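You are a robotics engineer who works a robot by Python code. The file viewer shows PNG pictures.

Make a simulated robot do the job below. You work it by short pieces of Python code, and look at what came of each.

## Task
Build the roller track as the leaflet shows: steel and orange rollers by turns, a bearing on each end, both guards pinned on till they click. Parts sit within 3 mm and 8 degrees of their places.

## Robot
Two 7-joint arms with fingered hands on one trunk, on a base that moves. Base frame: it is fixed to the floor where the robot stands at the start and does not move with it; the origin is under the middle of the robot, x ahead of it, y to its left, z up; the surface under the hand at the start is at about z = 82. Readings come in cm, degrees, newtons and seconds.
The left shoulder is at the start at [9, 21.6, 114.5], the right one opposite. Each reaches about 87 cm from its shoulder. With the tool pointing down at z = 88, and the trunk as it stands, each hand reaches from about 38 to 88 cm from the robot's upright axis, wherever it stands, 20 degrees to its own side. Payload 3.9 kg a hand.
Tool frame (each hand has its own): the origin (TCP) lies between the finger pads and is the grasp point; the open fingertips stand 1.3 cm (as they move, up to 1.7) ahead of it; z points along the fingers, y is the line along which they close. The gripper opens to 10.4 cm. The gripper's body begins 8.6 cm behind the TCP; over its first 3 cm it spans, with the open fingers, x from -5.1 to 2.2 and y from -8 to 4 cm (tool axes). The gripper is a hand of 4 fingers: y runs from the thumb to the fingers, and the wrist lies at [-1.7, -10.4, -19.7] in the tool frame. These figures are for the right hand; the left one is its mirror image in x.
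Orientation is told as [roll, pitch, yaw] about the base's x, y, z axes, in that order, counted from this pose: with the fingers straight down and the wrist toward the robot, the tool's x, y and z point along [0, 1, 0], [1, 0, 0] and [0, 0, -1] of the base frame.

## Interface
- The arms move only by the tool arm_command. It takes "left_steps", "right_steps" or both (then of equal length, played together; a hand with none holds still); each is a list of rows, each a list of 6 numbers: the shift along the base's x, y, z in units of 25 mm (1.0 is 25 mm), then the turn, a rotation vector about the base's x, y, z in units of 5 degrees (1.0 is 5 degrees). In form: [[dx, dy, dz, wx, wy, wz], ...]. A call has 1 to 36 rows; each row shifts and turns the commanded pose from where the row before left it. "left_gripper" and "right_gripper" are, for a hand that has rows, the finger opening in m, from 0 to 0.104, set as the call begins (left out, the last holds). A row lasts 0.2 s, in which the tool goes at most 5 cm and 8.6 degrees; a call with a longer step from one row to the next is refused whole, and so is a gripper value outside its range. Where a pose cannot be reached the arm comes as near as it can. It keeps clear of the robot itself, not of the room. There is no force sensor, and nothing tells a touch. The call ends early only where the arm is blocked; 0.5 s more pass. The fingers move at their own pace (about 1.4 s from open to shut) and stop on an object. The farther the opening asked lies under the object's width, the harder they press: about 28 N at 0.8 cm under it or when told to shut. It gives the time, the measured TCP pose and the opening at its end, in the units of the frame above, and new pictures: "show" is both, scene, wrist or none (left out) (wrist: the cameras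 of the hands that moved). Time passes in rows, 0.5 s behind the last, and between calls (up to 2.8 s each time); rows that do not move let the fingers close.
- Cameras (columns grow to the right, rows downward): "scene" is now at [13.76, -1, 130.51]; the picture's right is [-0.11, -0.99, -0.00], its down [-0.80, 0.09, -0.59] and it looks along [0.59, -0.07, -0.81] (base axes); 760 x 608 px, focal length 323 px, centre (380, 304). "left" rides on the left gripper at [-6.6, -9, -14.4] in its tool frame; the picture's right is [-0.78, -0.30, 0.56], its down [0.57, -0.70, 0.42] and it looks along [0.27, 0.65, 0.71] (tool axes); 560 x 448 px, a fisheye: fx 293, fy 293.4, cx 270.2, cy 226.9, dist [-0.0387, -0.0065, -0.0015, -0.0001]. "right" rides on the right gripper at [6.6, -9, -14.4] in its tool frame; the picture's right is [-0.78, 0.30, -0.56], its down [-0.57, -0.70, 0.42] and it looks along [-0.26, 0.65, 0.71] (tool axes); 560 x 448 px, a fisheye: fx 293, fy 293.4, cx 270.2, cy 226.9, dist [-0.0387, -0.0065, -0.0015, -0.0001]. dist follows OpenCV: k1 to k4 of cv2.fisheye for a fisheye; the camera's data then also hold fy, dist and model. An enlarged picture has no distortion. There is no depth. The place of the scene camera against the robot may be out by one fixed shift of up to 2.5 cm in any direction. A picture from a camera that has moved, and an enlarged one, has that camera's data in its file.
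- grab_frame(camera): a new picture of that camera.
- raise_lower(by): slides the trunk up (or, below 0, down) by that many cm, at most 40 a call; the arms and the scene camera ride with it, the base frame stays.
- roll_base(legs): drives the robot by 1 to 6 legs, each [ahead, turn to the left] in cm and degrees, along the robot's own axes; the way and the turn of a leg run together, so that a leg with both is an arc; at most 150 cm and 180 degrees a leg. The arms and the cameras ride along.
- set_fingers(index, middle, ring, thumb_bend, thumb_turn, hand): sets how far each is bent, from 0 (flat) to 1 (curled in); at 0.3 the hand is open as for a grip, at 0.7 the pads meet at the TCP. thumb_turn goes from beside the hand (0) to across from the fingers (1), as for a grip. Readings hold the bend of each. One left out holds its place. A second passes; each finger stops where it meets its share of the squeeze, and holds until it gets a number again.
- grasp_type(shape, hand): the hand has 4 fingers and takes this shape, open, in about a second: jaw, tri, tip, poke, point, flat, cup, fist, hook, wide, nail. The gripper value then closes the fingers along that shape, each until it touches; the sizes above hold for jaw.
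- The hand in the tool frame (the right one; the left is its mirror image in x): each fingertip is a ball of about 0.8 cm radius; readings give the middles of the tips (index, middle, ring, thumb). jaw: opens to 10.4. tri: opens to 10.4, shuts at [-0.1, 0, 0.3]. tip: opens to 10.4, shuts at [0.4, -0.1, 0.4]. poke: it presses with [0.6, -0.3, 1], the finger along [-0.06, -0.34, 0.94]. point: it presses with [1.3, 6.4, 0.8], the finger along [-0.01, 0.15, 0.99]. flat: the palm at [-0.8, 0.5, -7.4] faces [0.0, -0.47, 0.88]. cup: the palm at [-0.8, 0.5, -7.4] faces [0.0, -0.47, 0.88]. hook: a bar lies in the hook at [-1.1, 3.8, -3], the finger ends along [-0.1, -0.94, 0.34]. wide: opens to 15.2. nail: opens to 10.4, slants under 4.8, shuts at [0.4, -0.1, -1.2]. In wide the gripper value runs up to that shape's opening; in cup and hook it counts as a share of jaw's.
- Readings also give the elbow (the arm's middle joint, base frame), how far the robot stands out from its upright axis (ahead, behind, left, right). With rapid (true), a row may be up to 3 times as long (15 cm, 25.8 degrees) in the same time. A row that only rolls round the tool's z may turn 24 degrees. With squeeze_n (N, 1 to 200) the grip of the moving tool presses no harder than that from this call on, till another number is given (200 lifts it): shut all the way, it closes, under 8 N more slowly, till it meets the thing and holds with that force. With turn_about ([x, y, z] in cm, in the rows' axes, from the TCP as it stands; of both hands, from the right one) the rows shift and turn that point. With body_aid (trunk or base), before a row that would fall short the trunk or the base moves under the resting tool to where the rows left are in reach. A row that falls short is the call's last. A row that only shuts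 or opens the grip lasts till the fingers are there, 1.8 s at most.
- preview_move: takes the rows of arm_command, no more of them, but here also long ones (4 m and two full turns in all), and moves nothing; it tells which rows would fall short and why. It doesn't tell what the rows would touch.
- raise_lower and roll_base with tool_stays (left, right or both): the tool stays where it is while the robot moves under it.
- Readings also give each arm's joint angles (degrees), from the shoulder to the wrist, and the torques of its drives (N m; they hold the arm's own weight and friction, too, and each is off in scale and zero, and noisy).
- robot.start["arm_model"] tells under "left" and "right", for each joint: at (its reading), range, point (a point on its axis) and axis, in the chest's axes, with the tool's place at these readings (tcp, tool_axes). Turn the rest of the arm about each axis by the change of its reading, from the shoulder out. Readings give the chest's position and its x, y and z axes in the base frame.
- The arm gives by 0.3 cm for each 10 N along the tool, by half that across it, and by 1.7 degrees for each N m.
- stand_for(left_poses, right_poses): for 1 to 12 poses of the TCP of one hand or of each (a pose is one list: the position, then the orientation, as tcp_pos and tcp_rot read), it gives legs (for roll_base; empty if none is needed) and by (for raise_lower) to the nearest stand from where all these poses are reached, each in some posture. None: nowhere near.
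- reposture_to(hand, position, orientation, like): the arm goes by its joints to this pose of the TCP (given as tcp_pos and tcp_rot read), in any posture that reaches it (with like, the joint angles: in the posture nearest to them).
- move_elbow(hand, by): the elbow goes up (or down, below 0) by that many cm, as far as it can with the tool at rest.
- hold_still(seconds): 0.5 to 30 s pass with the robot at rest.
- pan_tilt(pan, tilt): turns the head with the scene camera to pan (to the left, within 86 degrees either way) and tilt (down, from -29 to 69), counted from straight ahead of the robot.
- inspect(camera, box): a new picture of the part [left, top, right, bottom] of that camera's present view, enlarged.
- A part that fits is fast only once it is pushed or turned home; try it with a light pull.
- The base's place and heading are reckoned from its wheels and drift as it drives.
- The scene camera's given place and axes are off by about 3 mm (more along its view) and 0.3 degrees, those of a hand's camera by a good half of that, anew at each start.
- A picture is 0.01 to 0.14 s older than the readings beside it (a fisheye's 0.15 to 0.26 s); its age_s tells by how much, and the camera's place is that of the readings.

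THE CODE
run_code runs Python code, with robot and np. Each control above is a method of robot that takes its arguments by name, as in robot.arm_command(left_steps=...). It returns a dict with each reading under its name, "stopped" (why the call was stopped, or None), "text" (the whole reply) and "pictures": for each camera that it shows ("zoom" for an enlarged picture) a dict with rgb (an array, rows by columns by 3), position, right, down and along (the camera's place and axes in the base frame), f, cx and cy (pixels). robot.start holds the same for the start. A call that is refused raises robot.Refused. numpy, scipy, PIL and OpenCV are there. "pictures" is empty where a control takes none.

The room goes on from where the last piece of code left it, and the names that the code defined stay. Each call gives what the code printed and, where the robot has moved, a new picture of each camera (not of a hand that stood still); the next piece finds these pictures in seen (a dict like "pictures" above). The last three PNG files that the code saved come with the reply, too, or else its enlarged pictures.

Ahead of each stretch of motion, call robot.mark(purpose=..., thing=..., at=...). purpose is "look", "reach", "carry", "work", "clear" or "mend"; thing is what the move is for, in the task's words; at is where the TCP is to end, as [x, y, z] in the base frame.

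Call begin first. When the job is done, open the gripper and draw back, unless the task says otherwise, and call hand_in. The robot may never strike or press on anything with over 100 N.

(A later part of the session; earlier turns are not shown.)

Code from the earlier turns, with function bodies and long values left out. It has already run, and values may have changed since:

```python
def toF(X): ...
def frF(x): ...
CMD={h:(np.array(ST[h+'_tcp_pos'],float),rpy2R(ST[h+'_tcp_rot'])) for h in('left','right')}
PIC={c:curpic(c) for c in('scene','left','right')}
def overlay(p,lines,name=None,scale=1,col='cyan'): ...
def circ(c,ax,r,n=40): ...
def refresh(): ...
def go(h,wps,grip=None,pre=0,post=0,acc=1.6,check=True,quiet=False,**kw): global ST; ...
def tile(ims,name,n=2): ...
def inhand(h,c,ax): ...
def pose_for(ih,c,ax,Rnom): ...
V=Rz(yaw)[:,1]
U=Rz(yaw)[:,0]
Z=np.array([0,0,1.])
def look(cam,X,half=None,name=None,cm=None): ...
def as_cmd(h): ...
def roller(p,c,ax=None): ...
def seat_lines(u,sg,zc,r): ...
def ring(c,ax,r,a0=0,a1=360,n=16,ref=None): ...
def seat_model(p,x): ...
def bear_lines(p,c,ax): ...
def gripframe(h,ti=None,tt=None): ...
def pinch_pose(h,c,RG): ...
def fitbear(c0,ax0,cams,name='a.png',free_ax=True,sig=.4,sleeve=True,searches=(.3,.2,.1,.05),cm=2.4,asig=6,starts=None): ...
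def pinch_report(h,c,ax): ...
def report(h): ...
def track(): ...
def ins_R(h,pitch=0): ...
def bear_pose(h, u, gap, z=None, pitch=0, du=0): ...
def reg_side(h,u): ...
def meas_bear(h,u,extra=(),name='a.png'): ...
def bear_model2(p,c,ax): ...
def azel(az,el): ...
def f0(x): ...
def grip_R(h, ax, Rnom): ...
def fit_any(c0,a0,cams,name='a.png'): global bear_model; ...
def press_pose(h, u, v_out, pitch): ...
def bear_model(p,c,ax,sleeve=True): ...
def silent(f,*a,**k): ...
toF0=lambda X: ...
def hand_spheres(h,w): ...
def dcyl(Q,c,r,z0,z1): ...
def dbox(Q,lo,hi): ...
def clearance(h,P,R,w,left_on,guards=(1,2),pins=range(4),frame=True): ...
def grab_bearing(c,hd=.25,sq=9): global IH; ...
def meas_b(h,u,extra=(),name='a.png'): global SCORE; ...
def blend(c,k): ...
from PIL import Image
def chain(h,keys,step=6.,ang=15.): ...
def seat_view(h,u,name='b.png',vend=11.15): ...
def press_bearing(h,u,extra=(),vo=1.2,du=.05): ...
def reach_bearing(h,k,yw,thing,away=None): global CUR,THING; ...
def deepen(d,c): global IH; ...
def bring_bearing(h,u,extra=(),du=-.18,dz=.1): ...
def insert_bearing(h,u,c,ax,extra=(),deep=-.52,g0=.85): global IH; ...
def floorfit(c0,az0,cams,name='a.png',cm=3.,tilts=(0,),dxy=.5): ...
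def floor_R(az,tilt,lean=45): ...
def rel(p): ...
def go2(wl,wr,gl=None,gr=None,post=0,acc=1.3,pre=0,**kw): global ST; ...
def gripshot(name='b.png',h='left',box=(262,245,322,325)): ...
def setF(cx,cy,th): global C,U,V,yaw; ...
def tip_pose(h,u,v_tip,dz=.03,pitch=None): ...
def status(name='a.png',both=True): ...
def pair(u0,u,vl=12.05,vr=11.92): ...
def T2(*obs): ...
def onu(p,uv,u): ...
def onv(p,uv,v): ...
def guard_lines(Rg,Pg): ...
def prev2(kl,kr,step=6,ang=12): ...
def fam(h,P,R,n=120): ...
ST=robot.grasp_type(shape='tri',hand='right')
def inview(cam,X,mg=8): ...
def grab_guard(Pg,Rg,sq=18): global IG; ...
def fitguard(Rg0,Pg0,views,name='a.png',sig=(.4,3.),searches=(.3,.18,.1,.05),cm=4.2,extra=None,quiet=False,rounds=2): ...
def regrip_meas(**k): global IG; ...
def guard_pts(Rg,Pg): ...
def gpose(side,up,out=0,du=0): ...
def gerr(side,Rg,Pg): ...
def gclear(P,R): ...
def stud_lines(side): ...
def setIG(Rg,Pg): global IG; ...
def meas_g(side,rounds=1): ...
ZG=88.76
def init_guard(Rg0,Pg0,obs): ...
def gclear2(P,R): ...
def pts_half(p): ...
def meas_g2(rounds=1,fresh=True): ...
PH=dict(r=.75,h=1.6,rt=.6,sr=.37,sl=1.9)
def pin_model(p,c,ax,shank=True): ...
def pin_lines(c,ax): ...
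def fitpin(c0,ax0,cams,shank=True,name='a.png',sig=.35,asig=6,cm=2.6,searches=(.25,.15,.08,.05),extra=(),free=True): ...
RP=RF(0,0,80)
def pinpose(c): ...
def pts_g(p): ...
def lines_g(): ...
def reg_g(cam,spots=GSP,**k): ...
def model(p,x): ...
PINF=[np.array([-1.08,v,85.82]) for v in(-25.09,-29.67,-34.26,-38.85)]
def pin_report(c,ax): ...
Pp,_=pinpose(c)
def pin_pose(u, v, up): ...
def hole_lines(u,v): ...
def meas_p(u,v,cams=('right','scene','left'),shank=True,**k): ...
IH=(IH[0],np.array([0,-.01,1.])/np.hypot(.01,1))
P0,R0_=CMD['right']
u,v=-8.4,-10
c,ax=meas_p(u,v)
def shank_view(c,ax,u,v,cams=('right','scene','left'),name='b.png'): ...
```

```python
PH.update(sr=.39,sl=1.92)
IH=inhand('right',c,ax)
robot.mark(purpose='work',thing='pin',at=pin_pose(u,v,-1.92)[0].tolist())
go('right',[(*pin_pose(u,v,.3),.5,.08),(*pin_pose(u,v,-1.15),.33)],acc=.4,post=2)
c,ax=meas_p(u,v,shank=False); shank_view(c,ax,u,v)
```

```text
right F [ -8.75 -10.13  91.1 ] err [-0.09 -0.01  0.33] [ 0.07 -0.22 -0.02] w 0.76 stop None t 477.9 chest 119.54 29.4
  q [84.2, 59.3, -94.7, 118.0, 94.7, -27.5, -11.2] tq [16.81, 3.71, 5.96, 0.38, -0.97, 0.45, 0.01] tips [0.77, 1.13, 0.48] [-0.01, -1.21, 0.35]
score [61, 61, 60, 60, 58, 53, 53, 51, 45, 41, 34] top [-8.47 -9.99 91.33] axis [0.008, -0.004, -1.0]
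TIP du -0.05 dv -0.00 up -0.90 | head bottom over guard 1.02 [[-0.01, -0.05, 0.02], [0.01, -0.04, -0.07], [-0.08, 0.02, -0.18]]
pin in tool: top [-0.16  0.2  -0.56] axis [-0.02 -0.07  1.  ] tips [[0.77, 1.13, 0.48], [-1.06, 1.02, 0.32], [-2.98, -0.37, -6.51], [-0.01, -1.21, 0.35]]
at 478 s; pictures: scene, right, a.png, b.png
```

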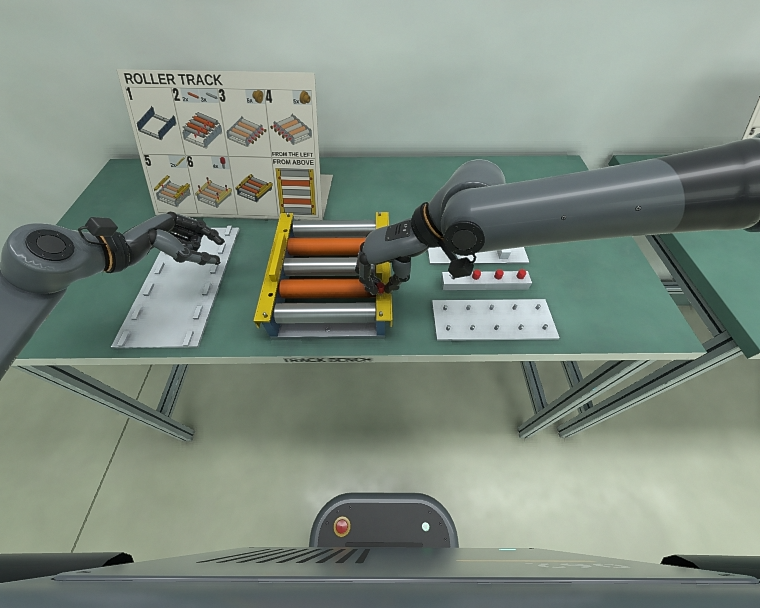

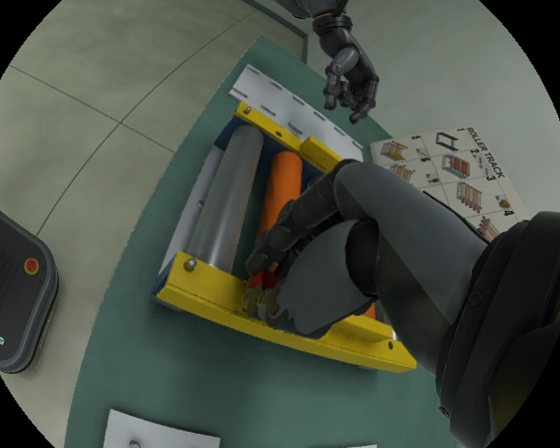

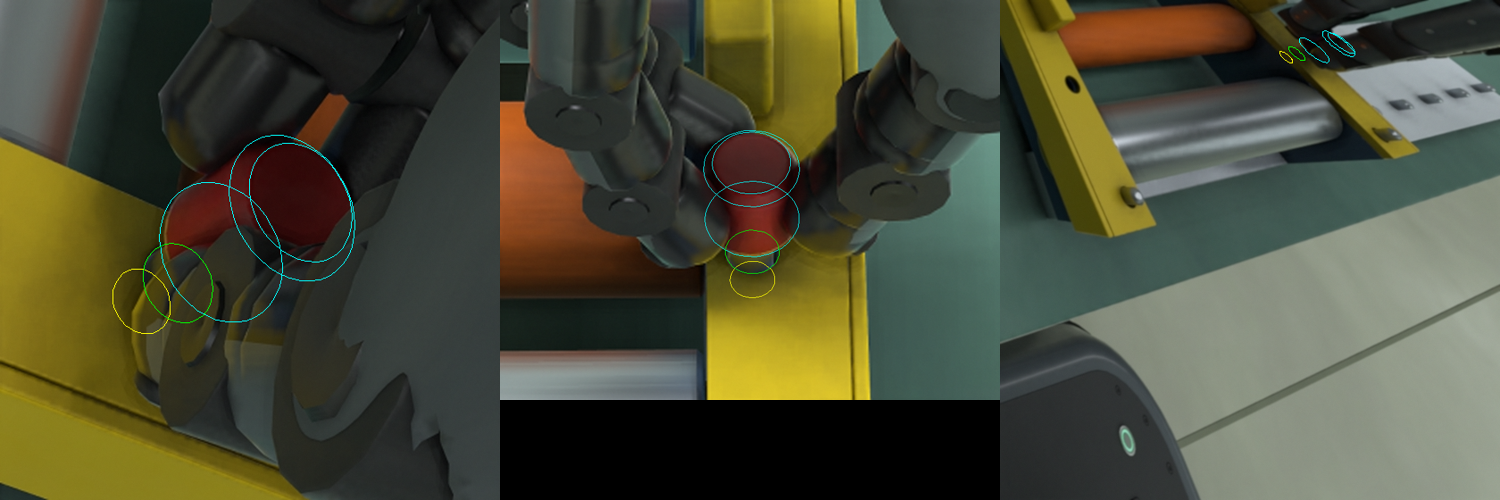

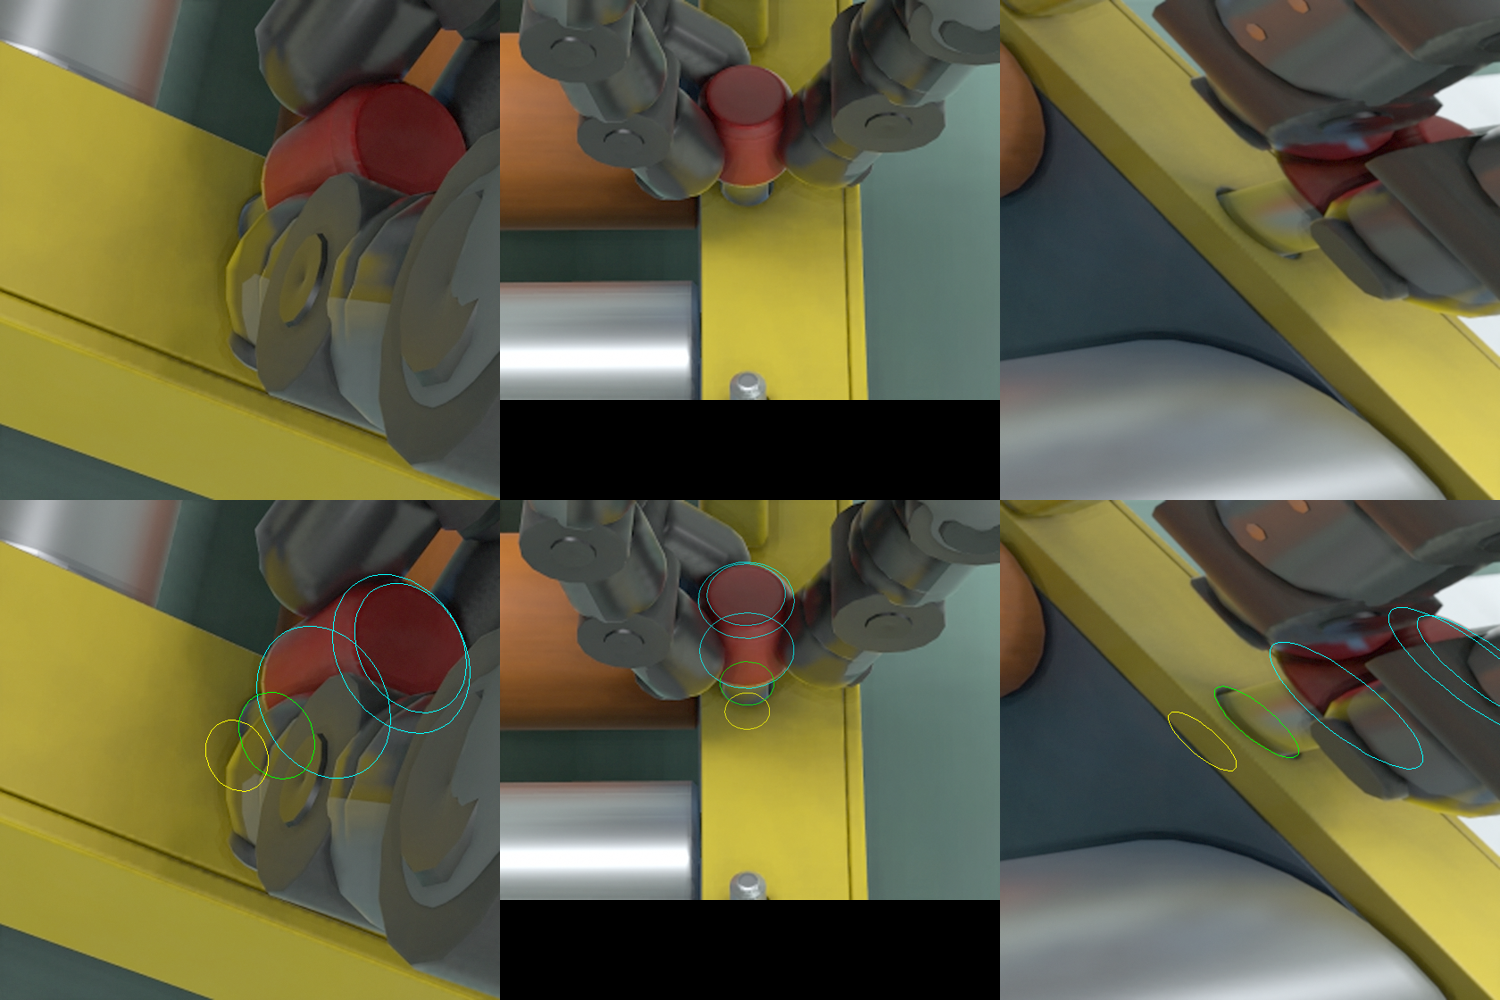

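```python
P0,R0_=CMD['right']
go('right',[(P0-1.55*Z,R0_,.3)],pre=2,acc=.4,post=2,squeeze_n=28)
IH=(IH[0]+np.array([0,0,-.7]),IH[1])
c,ax=meas_p(u,v,shank=False,sig=.5); shank_view(c,ax,u,v)
```

```text
right F [ -8.62 -10.22  90.09] err [ 0.05 -0.1   0.87] [ 0.12 -0.53  0.06] w 0.58 stop None t 480.0 chest 119.64 29.4
  q [83.2, 58.5, -95.2, 117.2, 93.1, -26.6, -11.0] tq [13.31, 2.25, 3.28, 0.57, -0.57, -0.14, -0.05] tips [0.77, 1.13, 0.48] [-0.03, -1.08, 0.2]
score [59, 57, 57, 57, 56, 55, 55, 53, 35, 33, 32] top [-8.37 -9.9  90.42] axis [-0.01, -0.065, -0.998]
TIP du -0.01 dv -0.12 up -1.80 | head bottom over guard 0.11 [[0.13, -0.08, -0.06], [0.05, -0.1, -0.09], [-0.0, 0.02, -0.04]]
pin in tool: top [-0.24  0.34 -1.19] axis [-0.01 -0.13  0.99] tips [[0.77, 1.13, 0.48], [-1.12, 1.1, 0.3], [-2.94, -0.37, -6.35], [-0.03, -1.08, 0.2]]
at 480 s; pictures: scene, right, a.png, b.png
```

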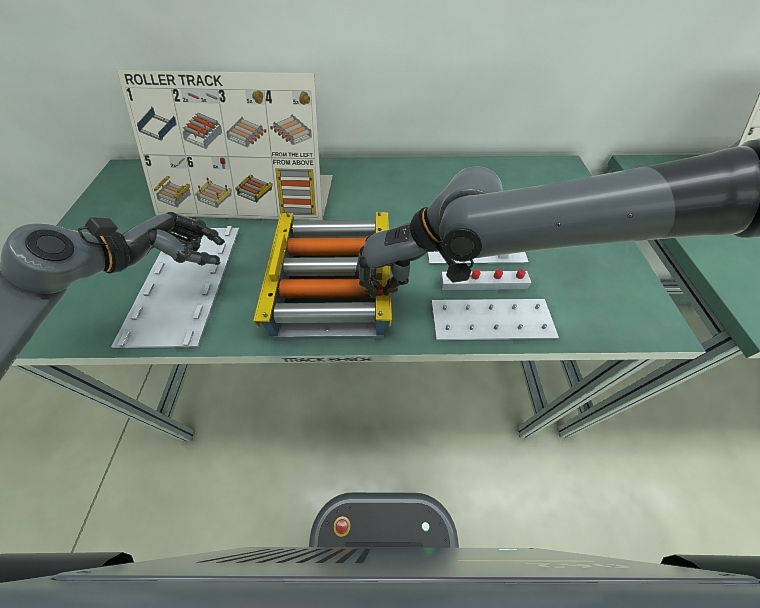

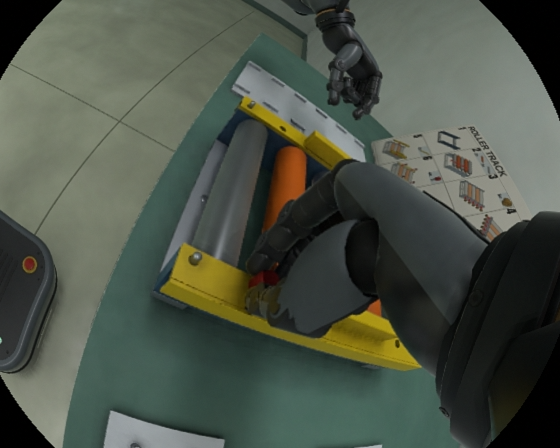

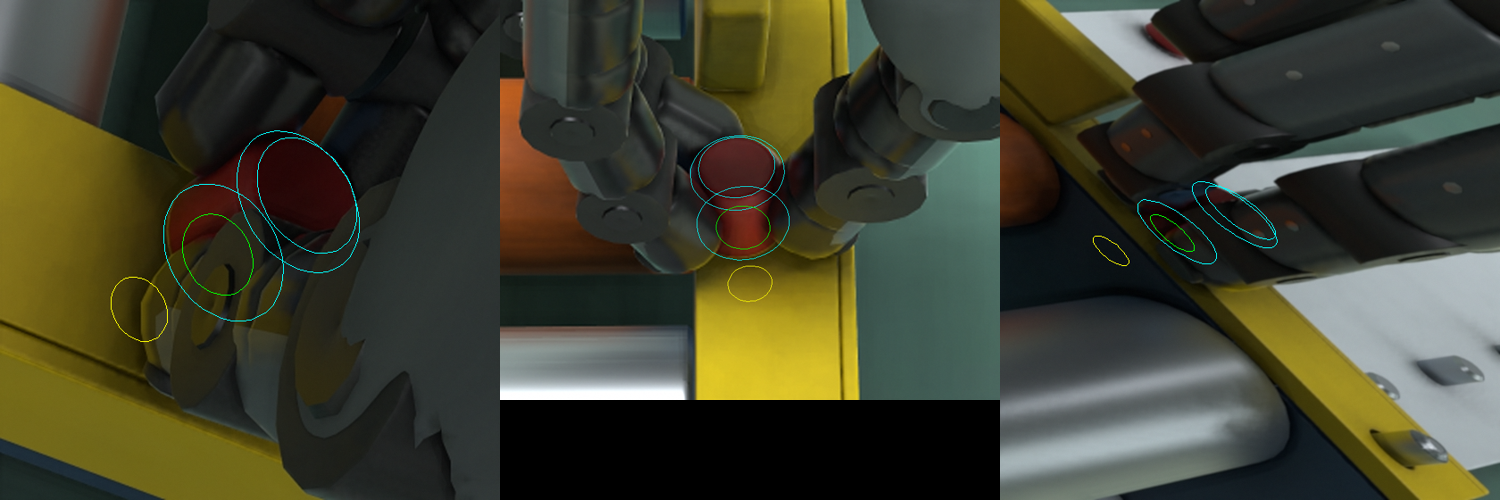

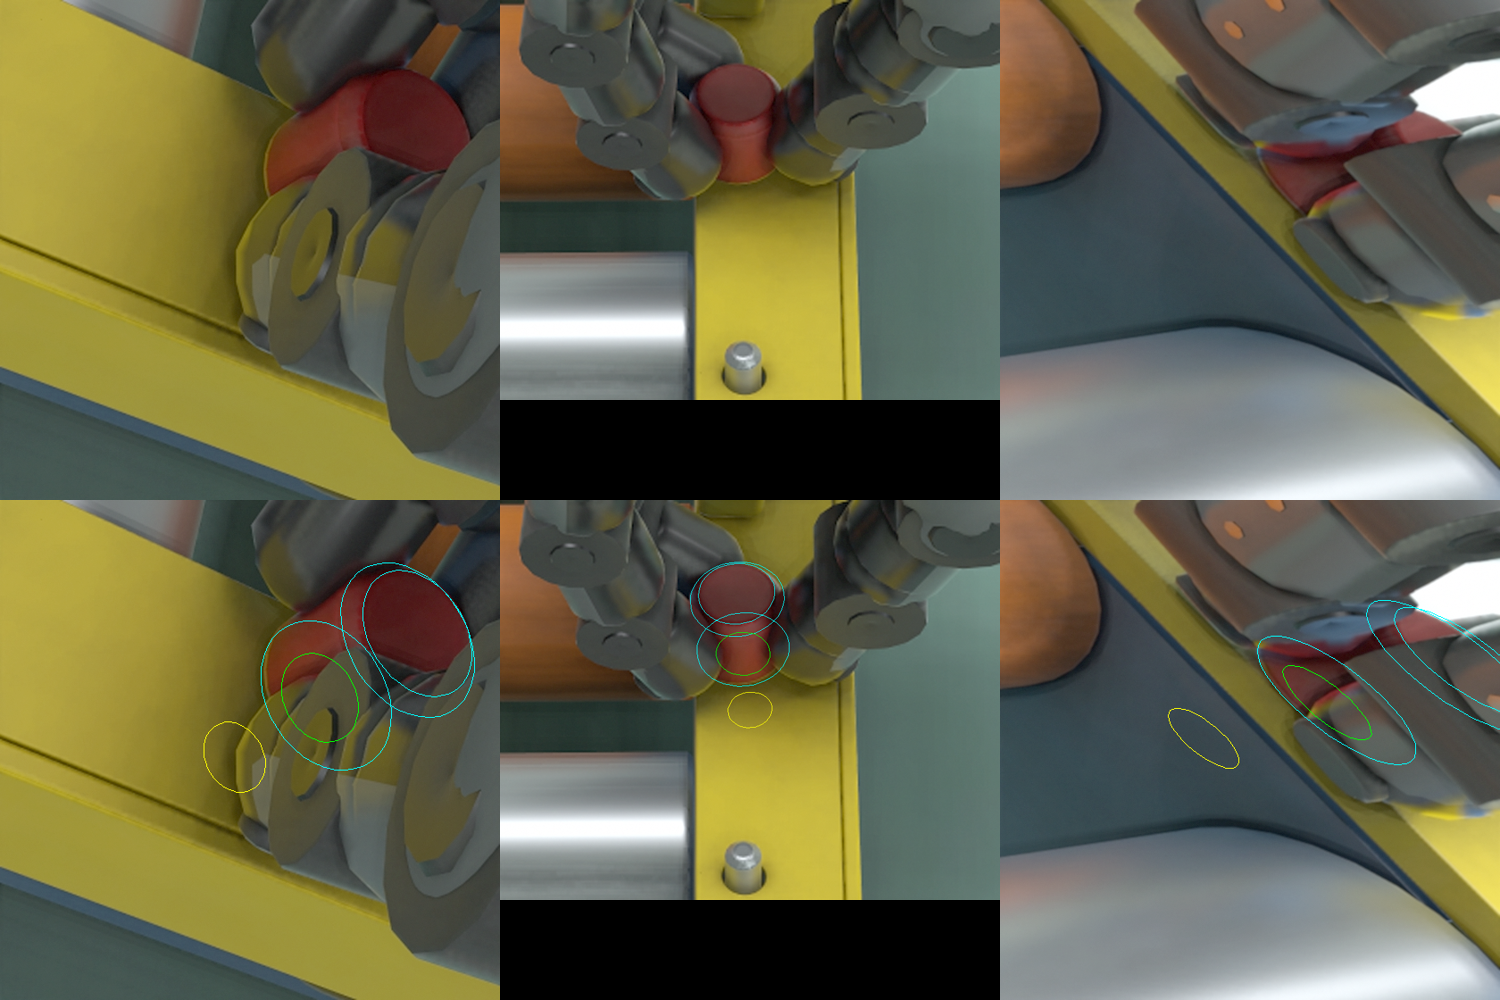

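```python
def pintop(u,v,cams=('scene','right','left'),name='a.png',z0=None):
    for cam in cams: reg_g(cam)
    c,ax=fitpin(frF([u,v,z0 or ZG+1.62]),-Z,cams,extra=hole_lines(u,v),shank=False,free=False,sig=.25,name=name); return c
P0,R0_=CMD['right']
go('right',[(P0+1.1*Z,R0_,.3)],acc=.4,post=2,squeeze_n=14)
refresh(); c=pintop(u,v); shank_view(c,-Z,u,v)
```

```text
right F [ -8.62 -10.19  90.34] err [ 0.05 -0.07  0.02] [-0.19  0.03 -0.01] w 0.55 stop None t 481.5 chest 119.44 29.4
  q [83.3, 58.8, -94.8, 117.5, 93.8, -27.3, -11.2] tq [21.27, 4.17, 9.61, 0.06, -1.47, 1.66, 0.05] tips [0.81, 1.21, 0.41] [0.09, -1.09, 0.26]
score [57, 56, 56, 55, 54, 53, 51] top [ -8.39 -10.03  90.44] axis [0.0, -0.0, -1.0]
at 482 s; pictures: scene, a.png, b.png
```

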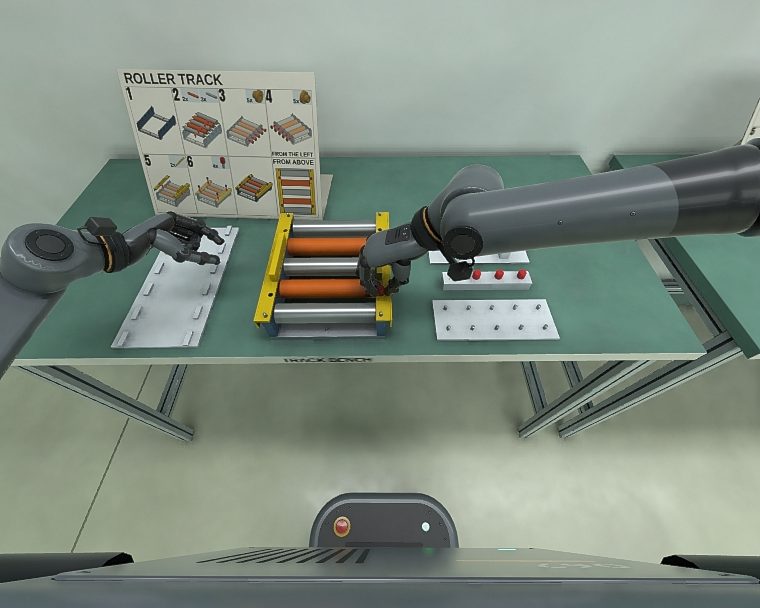

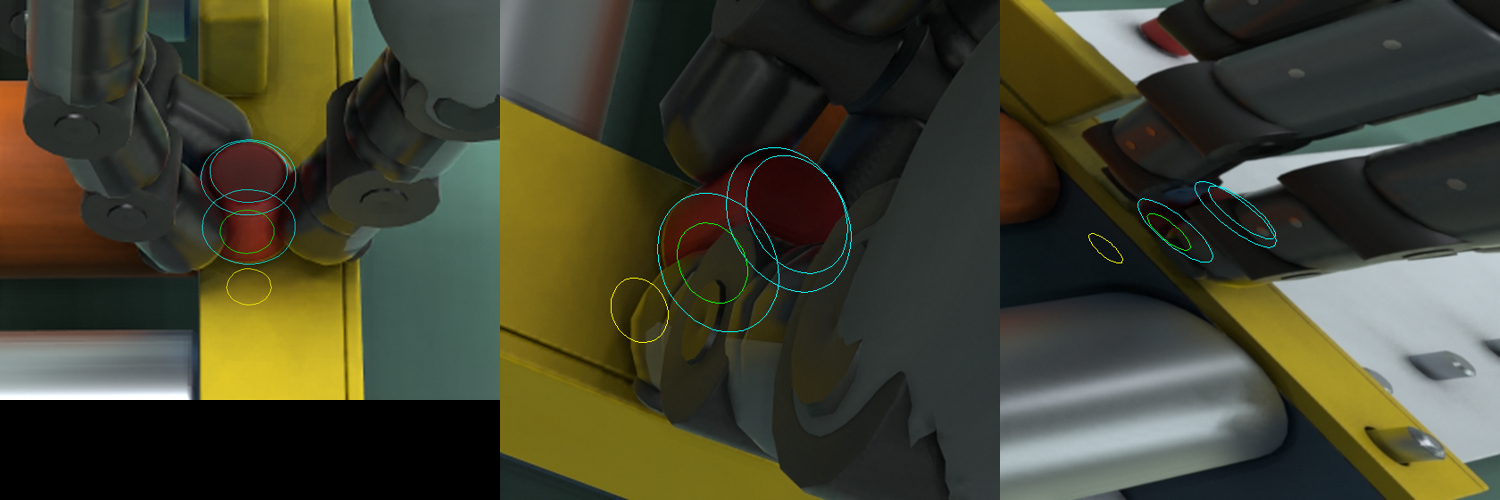

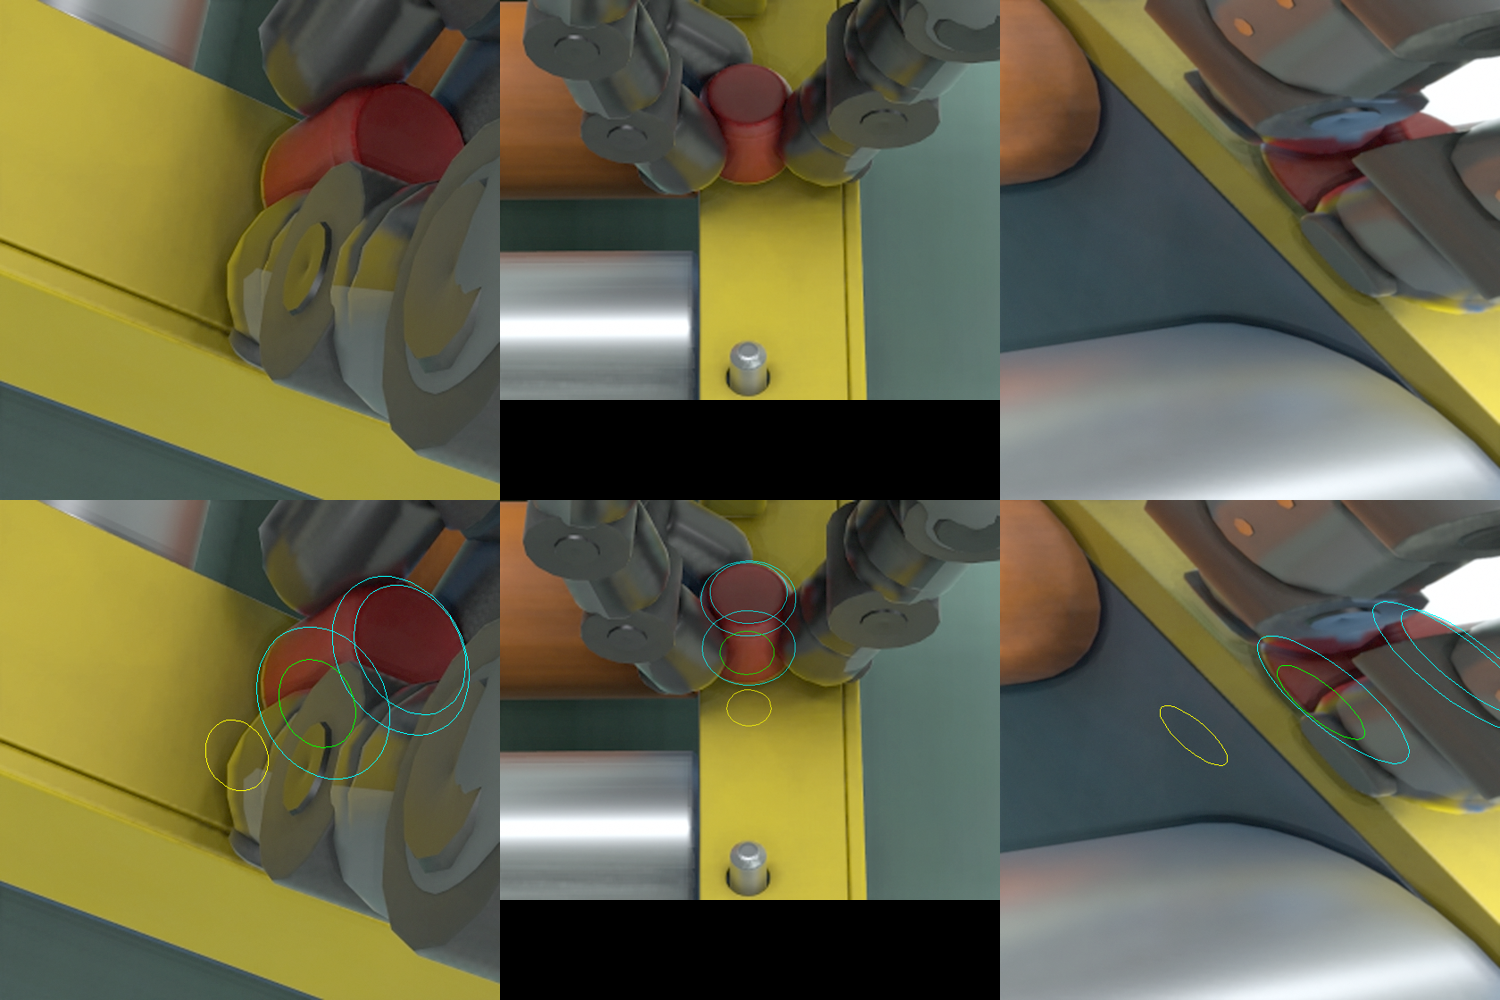

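```python
P0,R0_=CMD['right']
go('right',[(P0-.2*Z,R0_,.3)],grip=2.9,post=2,quiet=True)
Pt=frF([u,v,90.44+.8+.55])-RP@np.array([.7,.85,.42]); print(toF(Pt))
go('right',[(np.r_[P0[:2],Pt[2]-.1],RP,1.0,.5),(Pt,RP,1.0)],acc=.8,post=2)
refresh(); c=pintop(u,v); shank_view(c+1.8*Z,-Z,u,v)
```

```text
[ -7.86 -10.96  92.21]
right F [ -7.84 -10.82  92.38] err [0.02 0.14 0.17] [ 0.26 -0.25  0.08] w 2.68 stop None t 484.2 chest 119.33 29.4
  q [87.7, 59.3, -94.6, 117.0, 97.7, -31.8, -11.6] tq [18.57, 3.82, 7.47, -0.36, -1.18, 0.82, 0.05] tips [0.83, 2.16, 0.43] [0.0, -2.25, 0.28]
score [98, 98, 98, 98, 97, 97, 97] top [ -8.4  -10.    90.45] axis [-0.0, 0.0, -1.0]
at 484 s; pictures: scene, right, a.png, b.png
```

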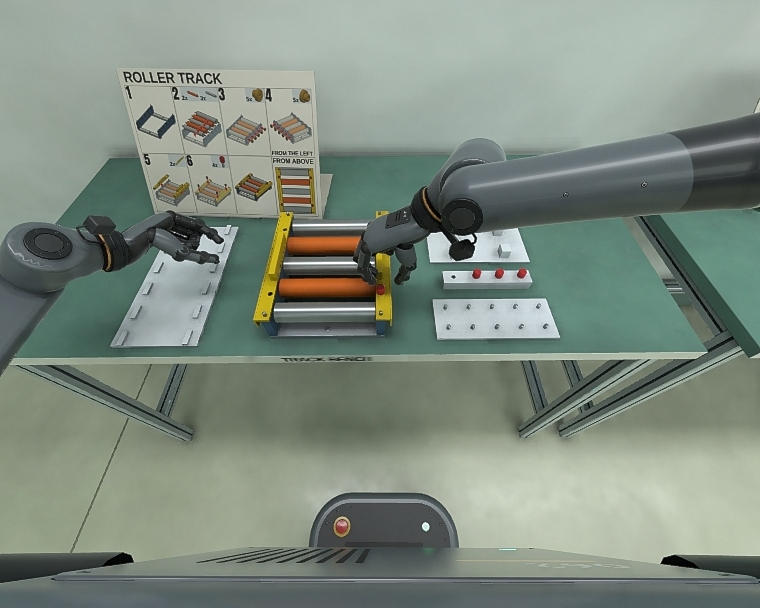

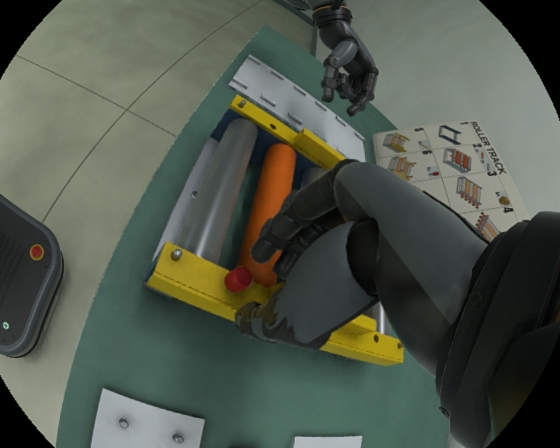

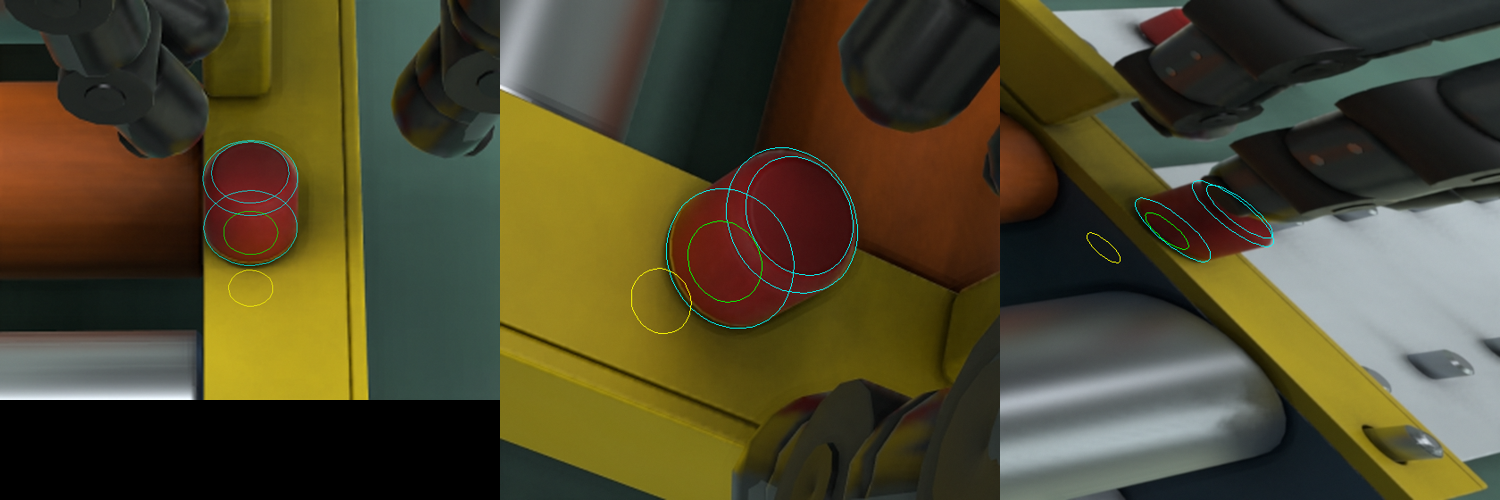

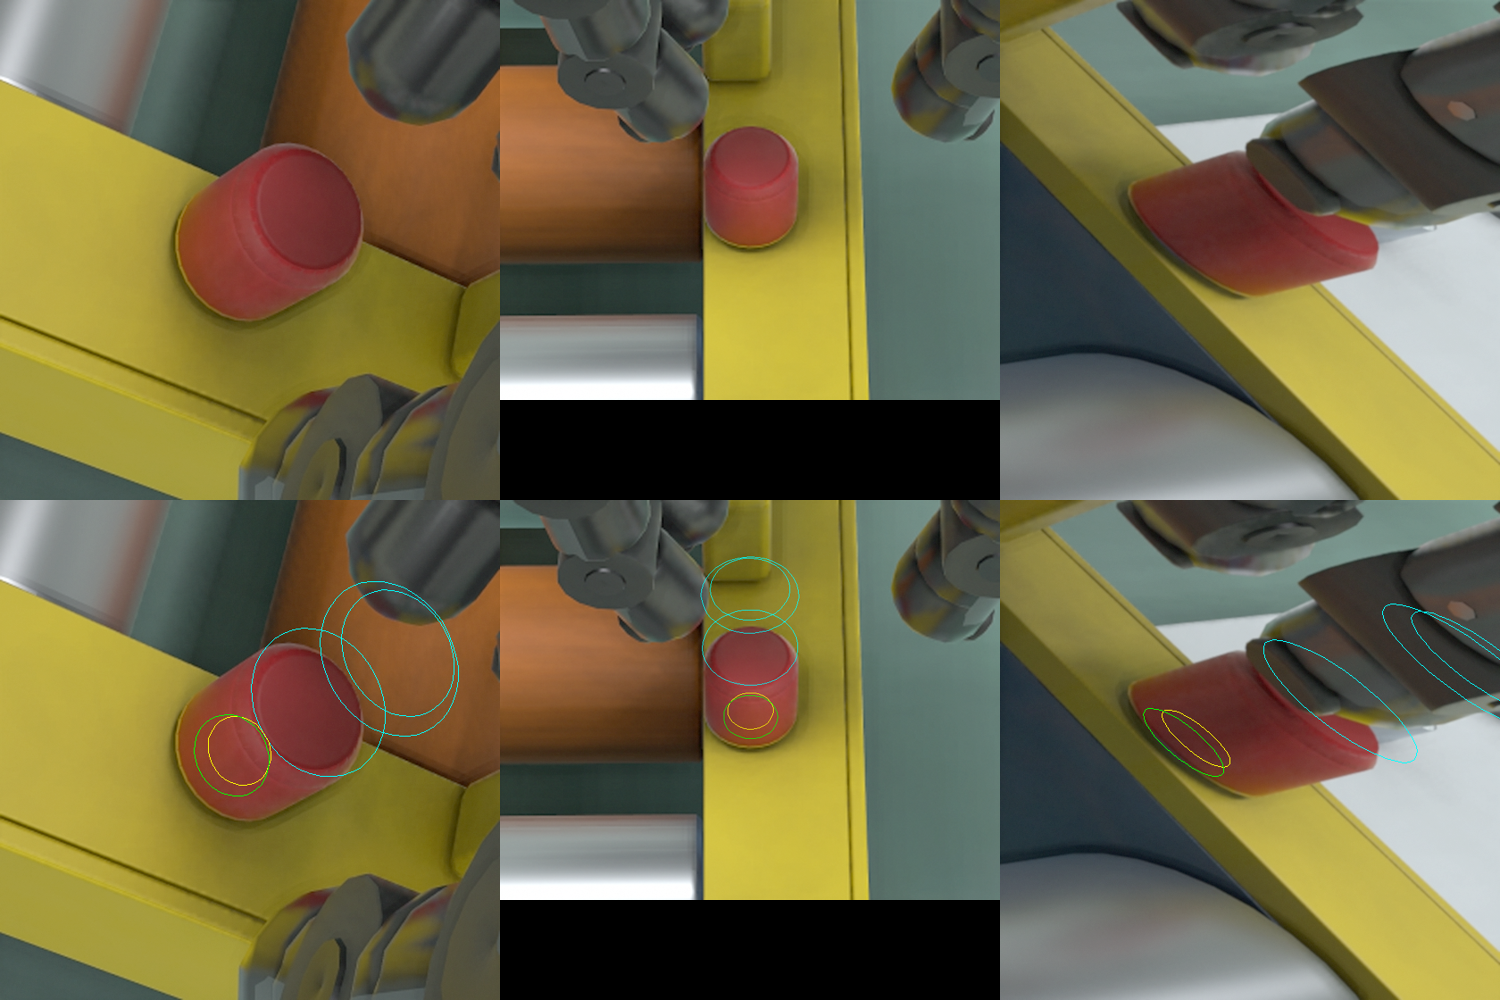

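```python
P0,R0_=CMD['right']
go('right',[(P0-.08*V-.08*U-.4*Z,R0_,.4,.05),(P0-.08*V-.08*U-1.9*Z,R0_,.35)],grip=.3,pre=3,acc=.4,post=2,squeeze_n=25)
refresh(); c=pintop(u,v); shank_view(c+1.8*Z,-Z,u,v)
```

```text
right F [ -7.76 -10.77  91.53] err [0.18 0.27 1.22] [ 0.67 -0.22 -0.02] w 0.28 stop None t 487.5 chest 119.26 29.4
  q [86.4, 58.5, -94.7, 116.1, 97.0, -31.0, -12.1] tq [9.66, 2.5, 0.83, 1.05, -0.09, -1.51, -0.25] tips [0.69, 0.7, 0.24] [-0.06, -1.04, 0.34]
score [89, 89, 89, 89, 89, 89, 65] top [-8.42 -9.98 90.3 ] axis [0.0, 0.0, -1.0]
at 488 s; pictures: scene, right, a.png, b.png
```

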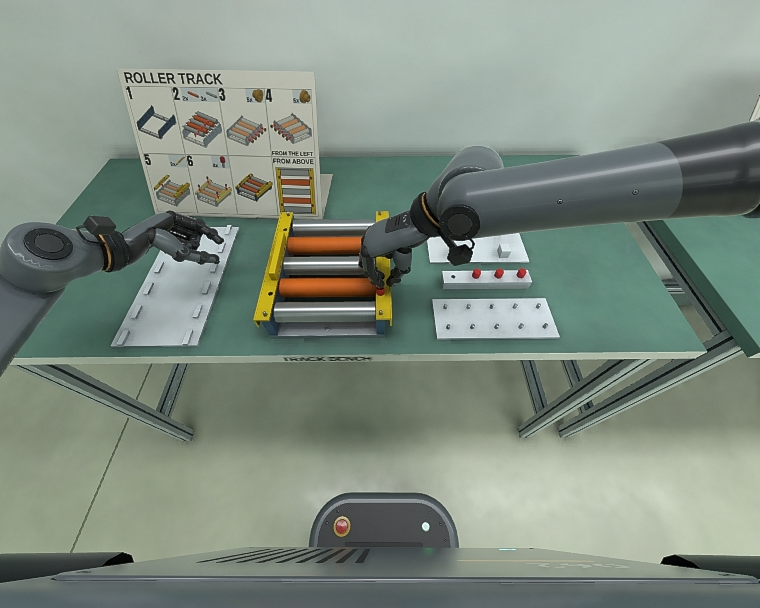

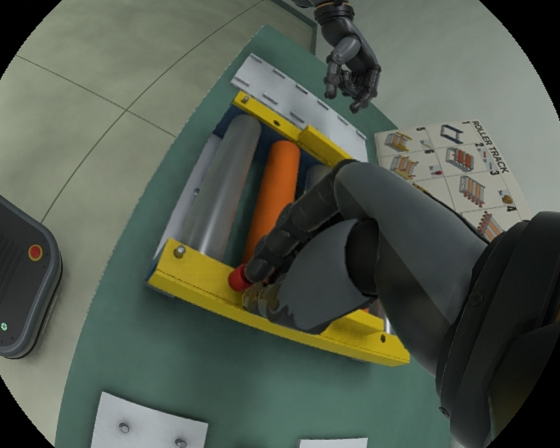

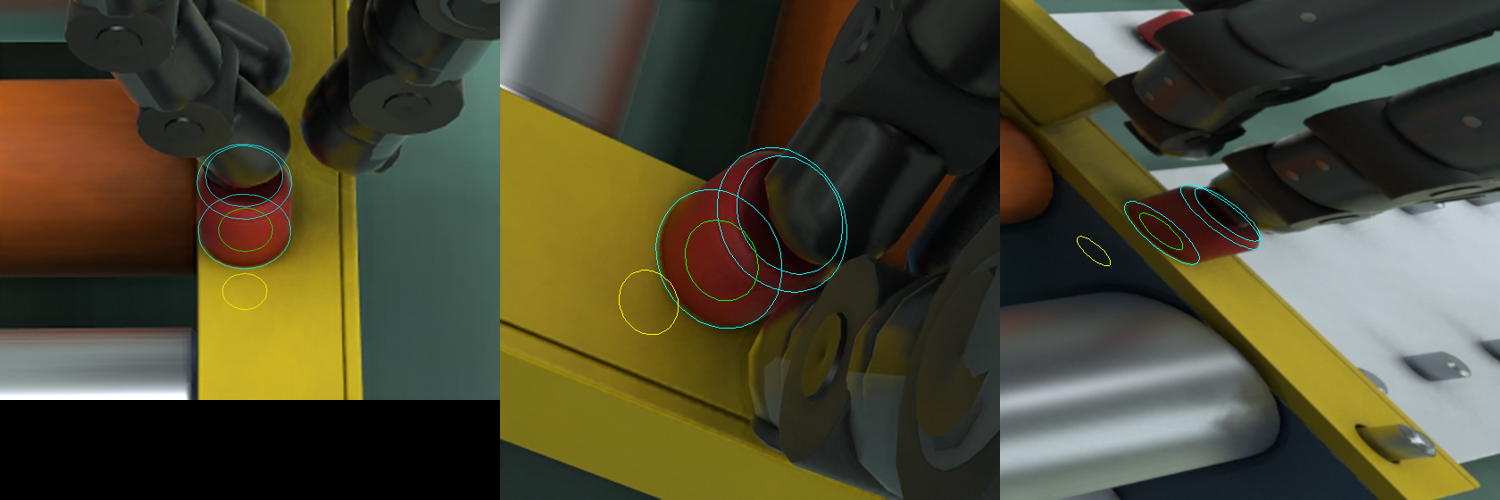

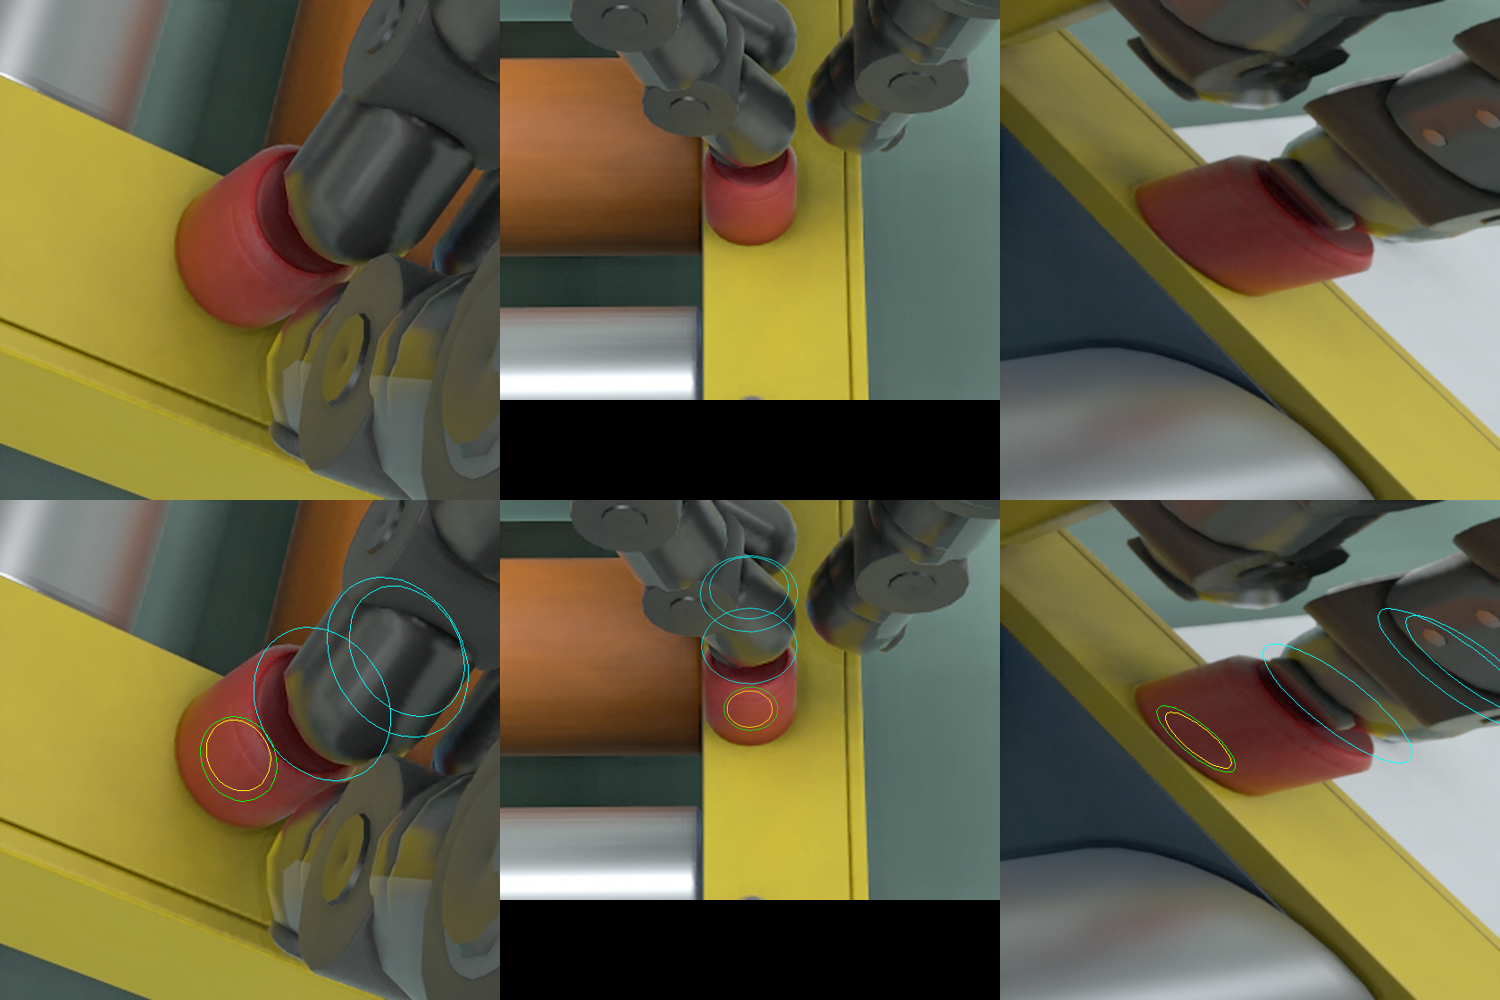

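```python
P0,R0_=CMD['right']
Pg_=frF([u,v,90.3])-RP@np.array([-.12,.18,0])-.1*Z
robot.mark(purpose='work',thing='pin',at=Pg_.tolist())
go('right',[(P0+1.7*Z,R0_,.9)],acc=.8,quiet=True)
go('right',[(np.r_[Pg_[:2],P0[2]+1.6],RP,.5,.3),(Pg_,RP,.7)],grip=2.7,pre=1,acc=.6,quiet=True)
go('right',[(Pg_+.55*Z,RP,.2)],grip=0,pre=5,post=2,squeeze_n=12)
refresh(); c=pintop(u,v,z0=90.33); shank_view(c+1.8*Z,-Z,u,v)
```

```text
right F [ -8.59 -10.09  90.66] err [-0.04  0.07 -0.09] [0.03 0.2  0.08] w 0.72 stop None t 494.1 chest 119.41 29.4
  q [86.9, 57.3, -96.7, 117.0, 93.5, -29.8, -8.3] tq [23.26, 4.76, 10.37, -0.46, -1.64, 1.8, 0.05] tips [0.77, 1.36, 0.46] [-0.01, -1.13, 0.26]
score [55, 55, 54, 54, 54, 51, 51] top [-8.37 -9.96 90.4 ] axis [-0.0, -0.0, -1.0]
at 494 s; pictures: scene, right, a.png, b.png
```

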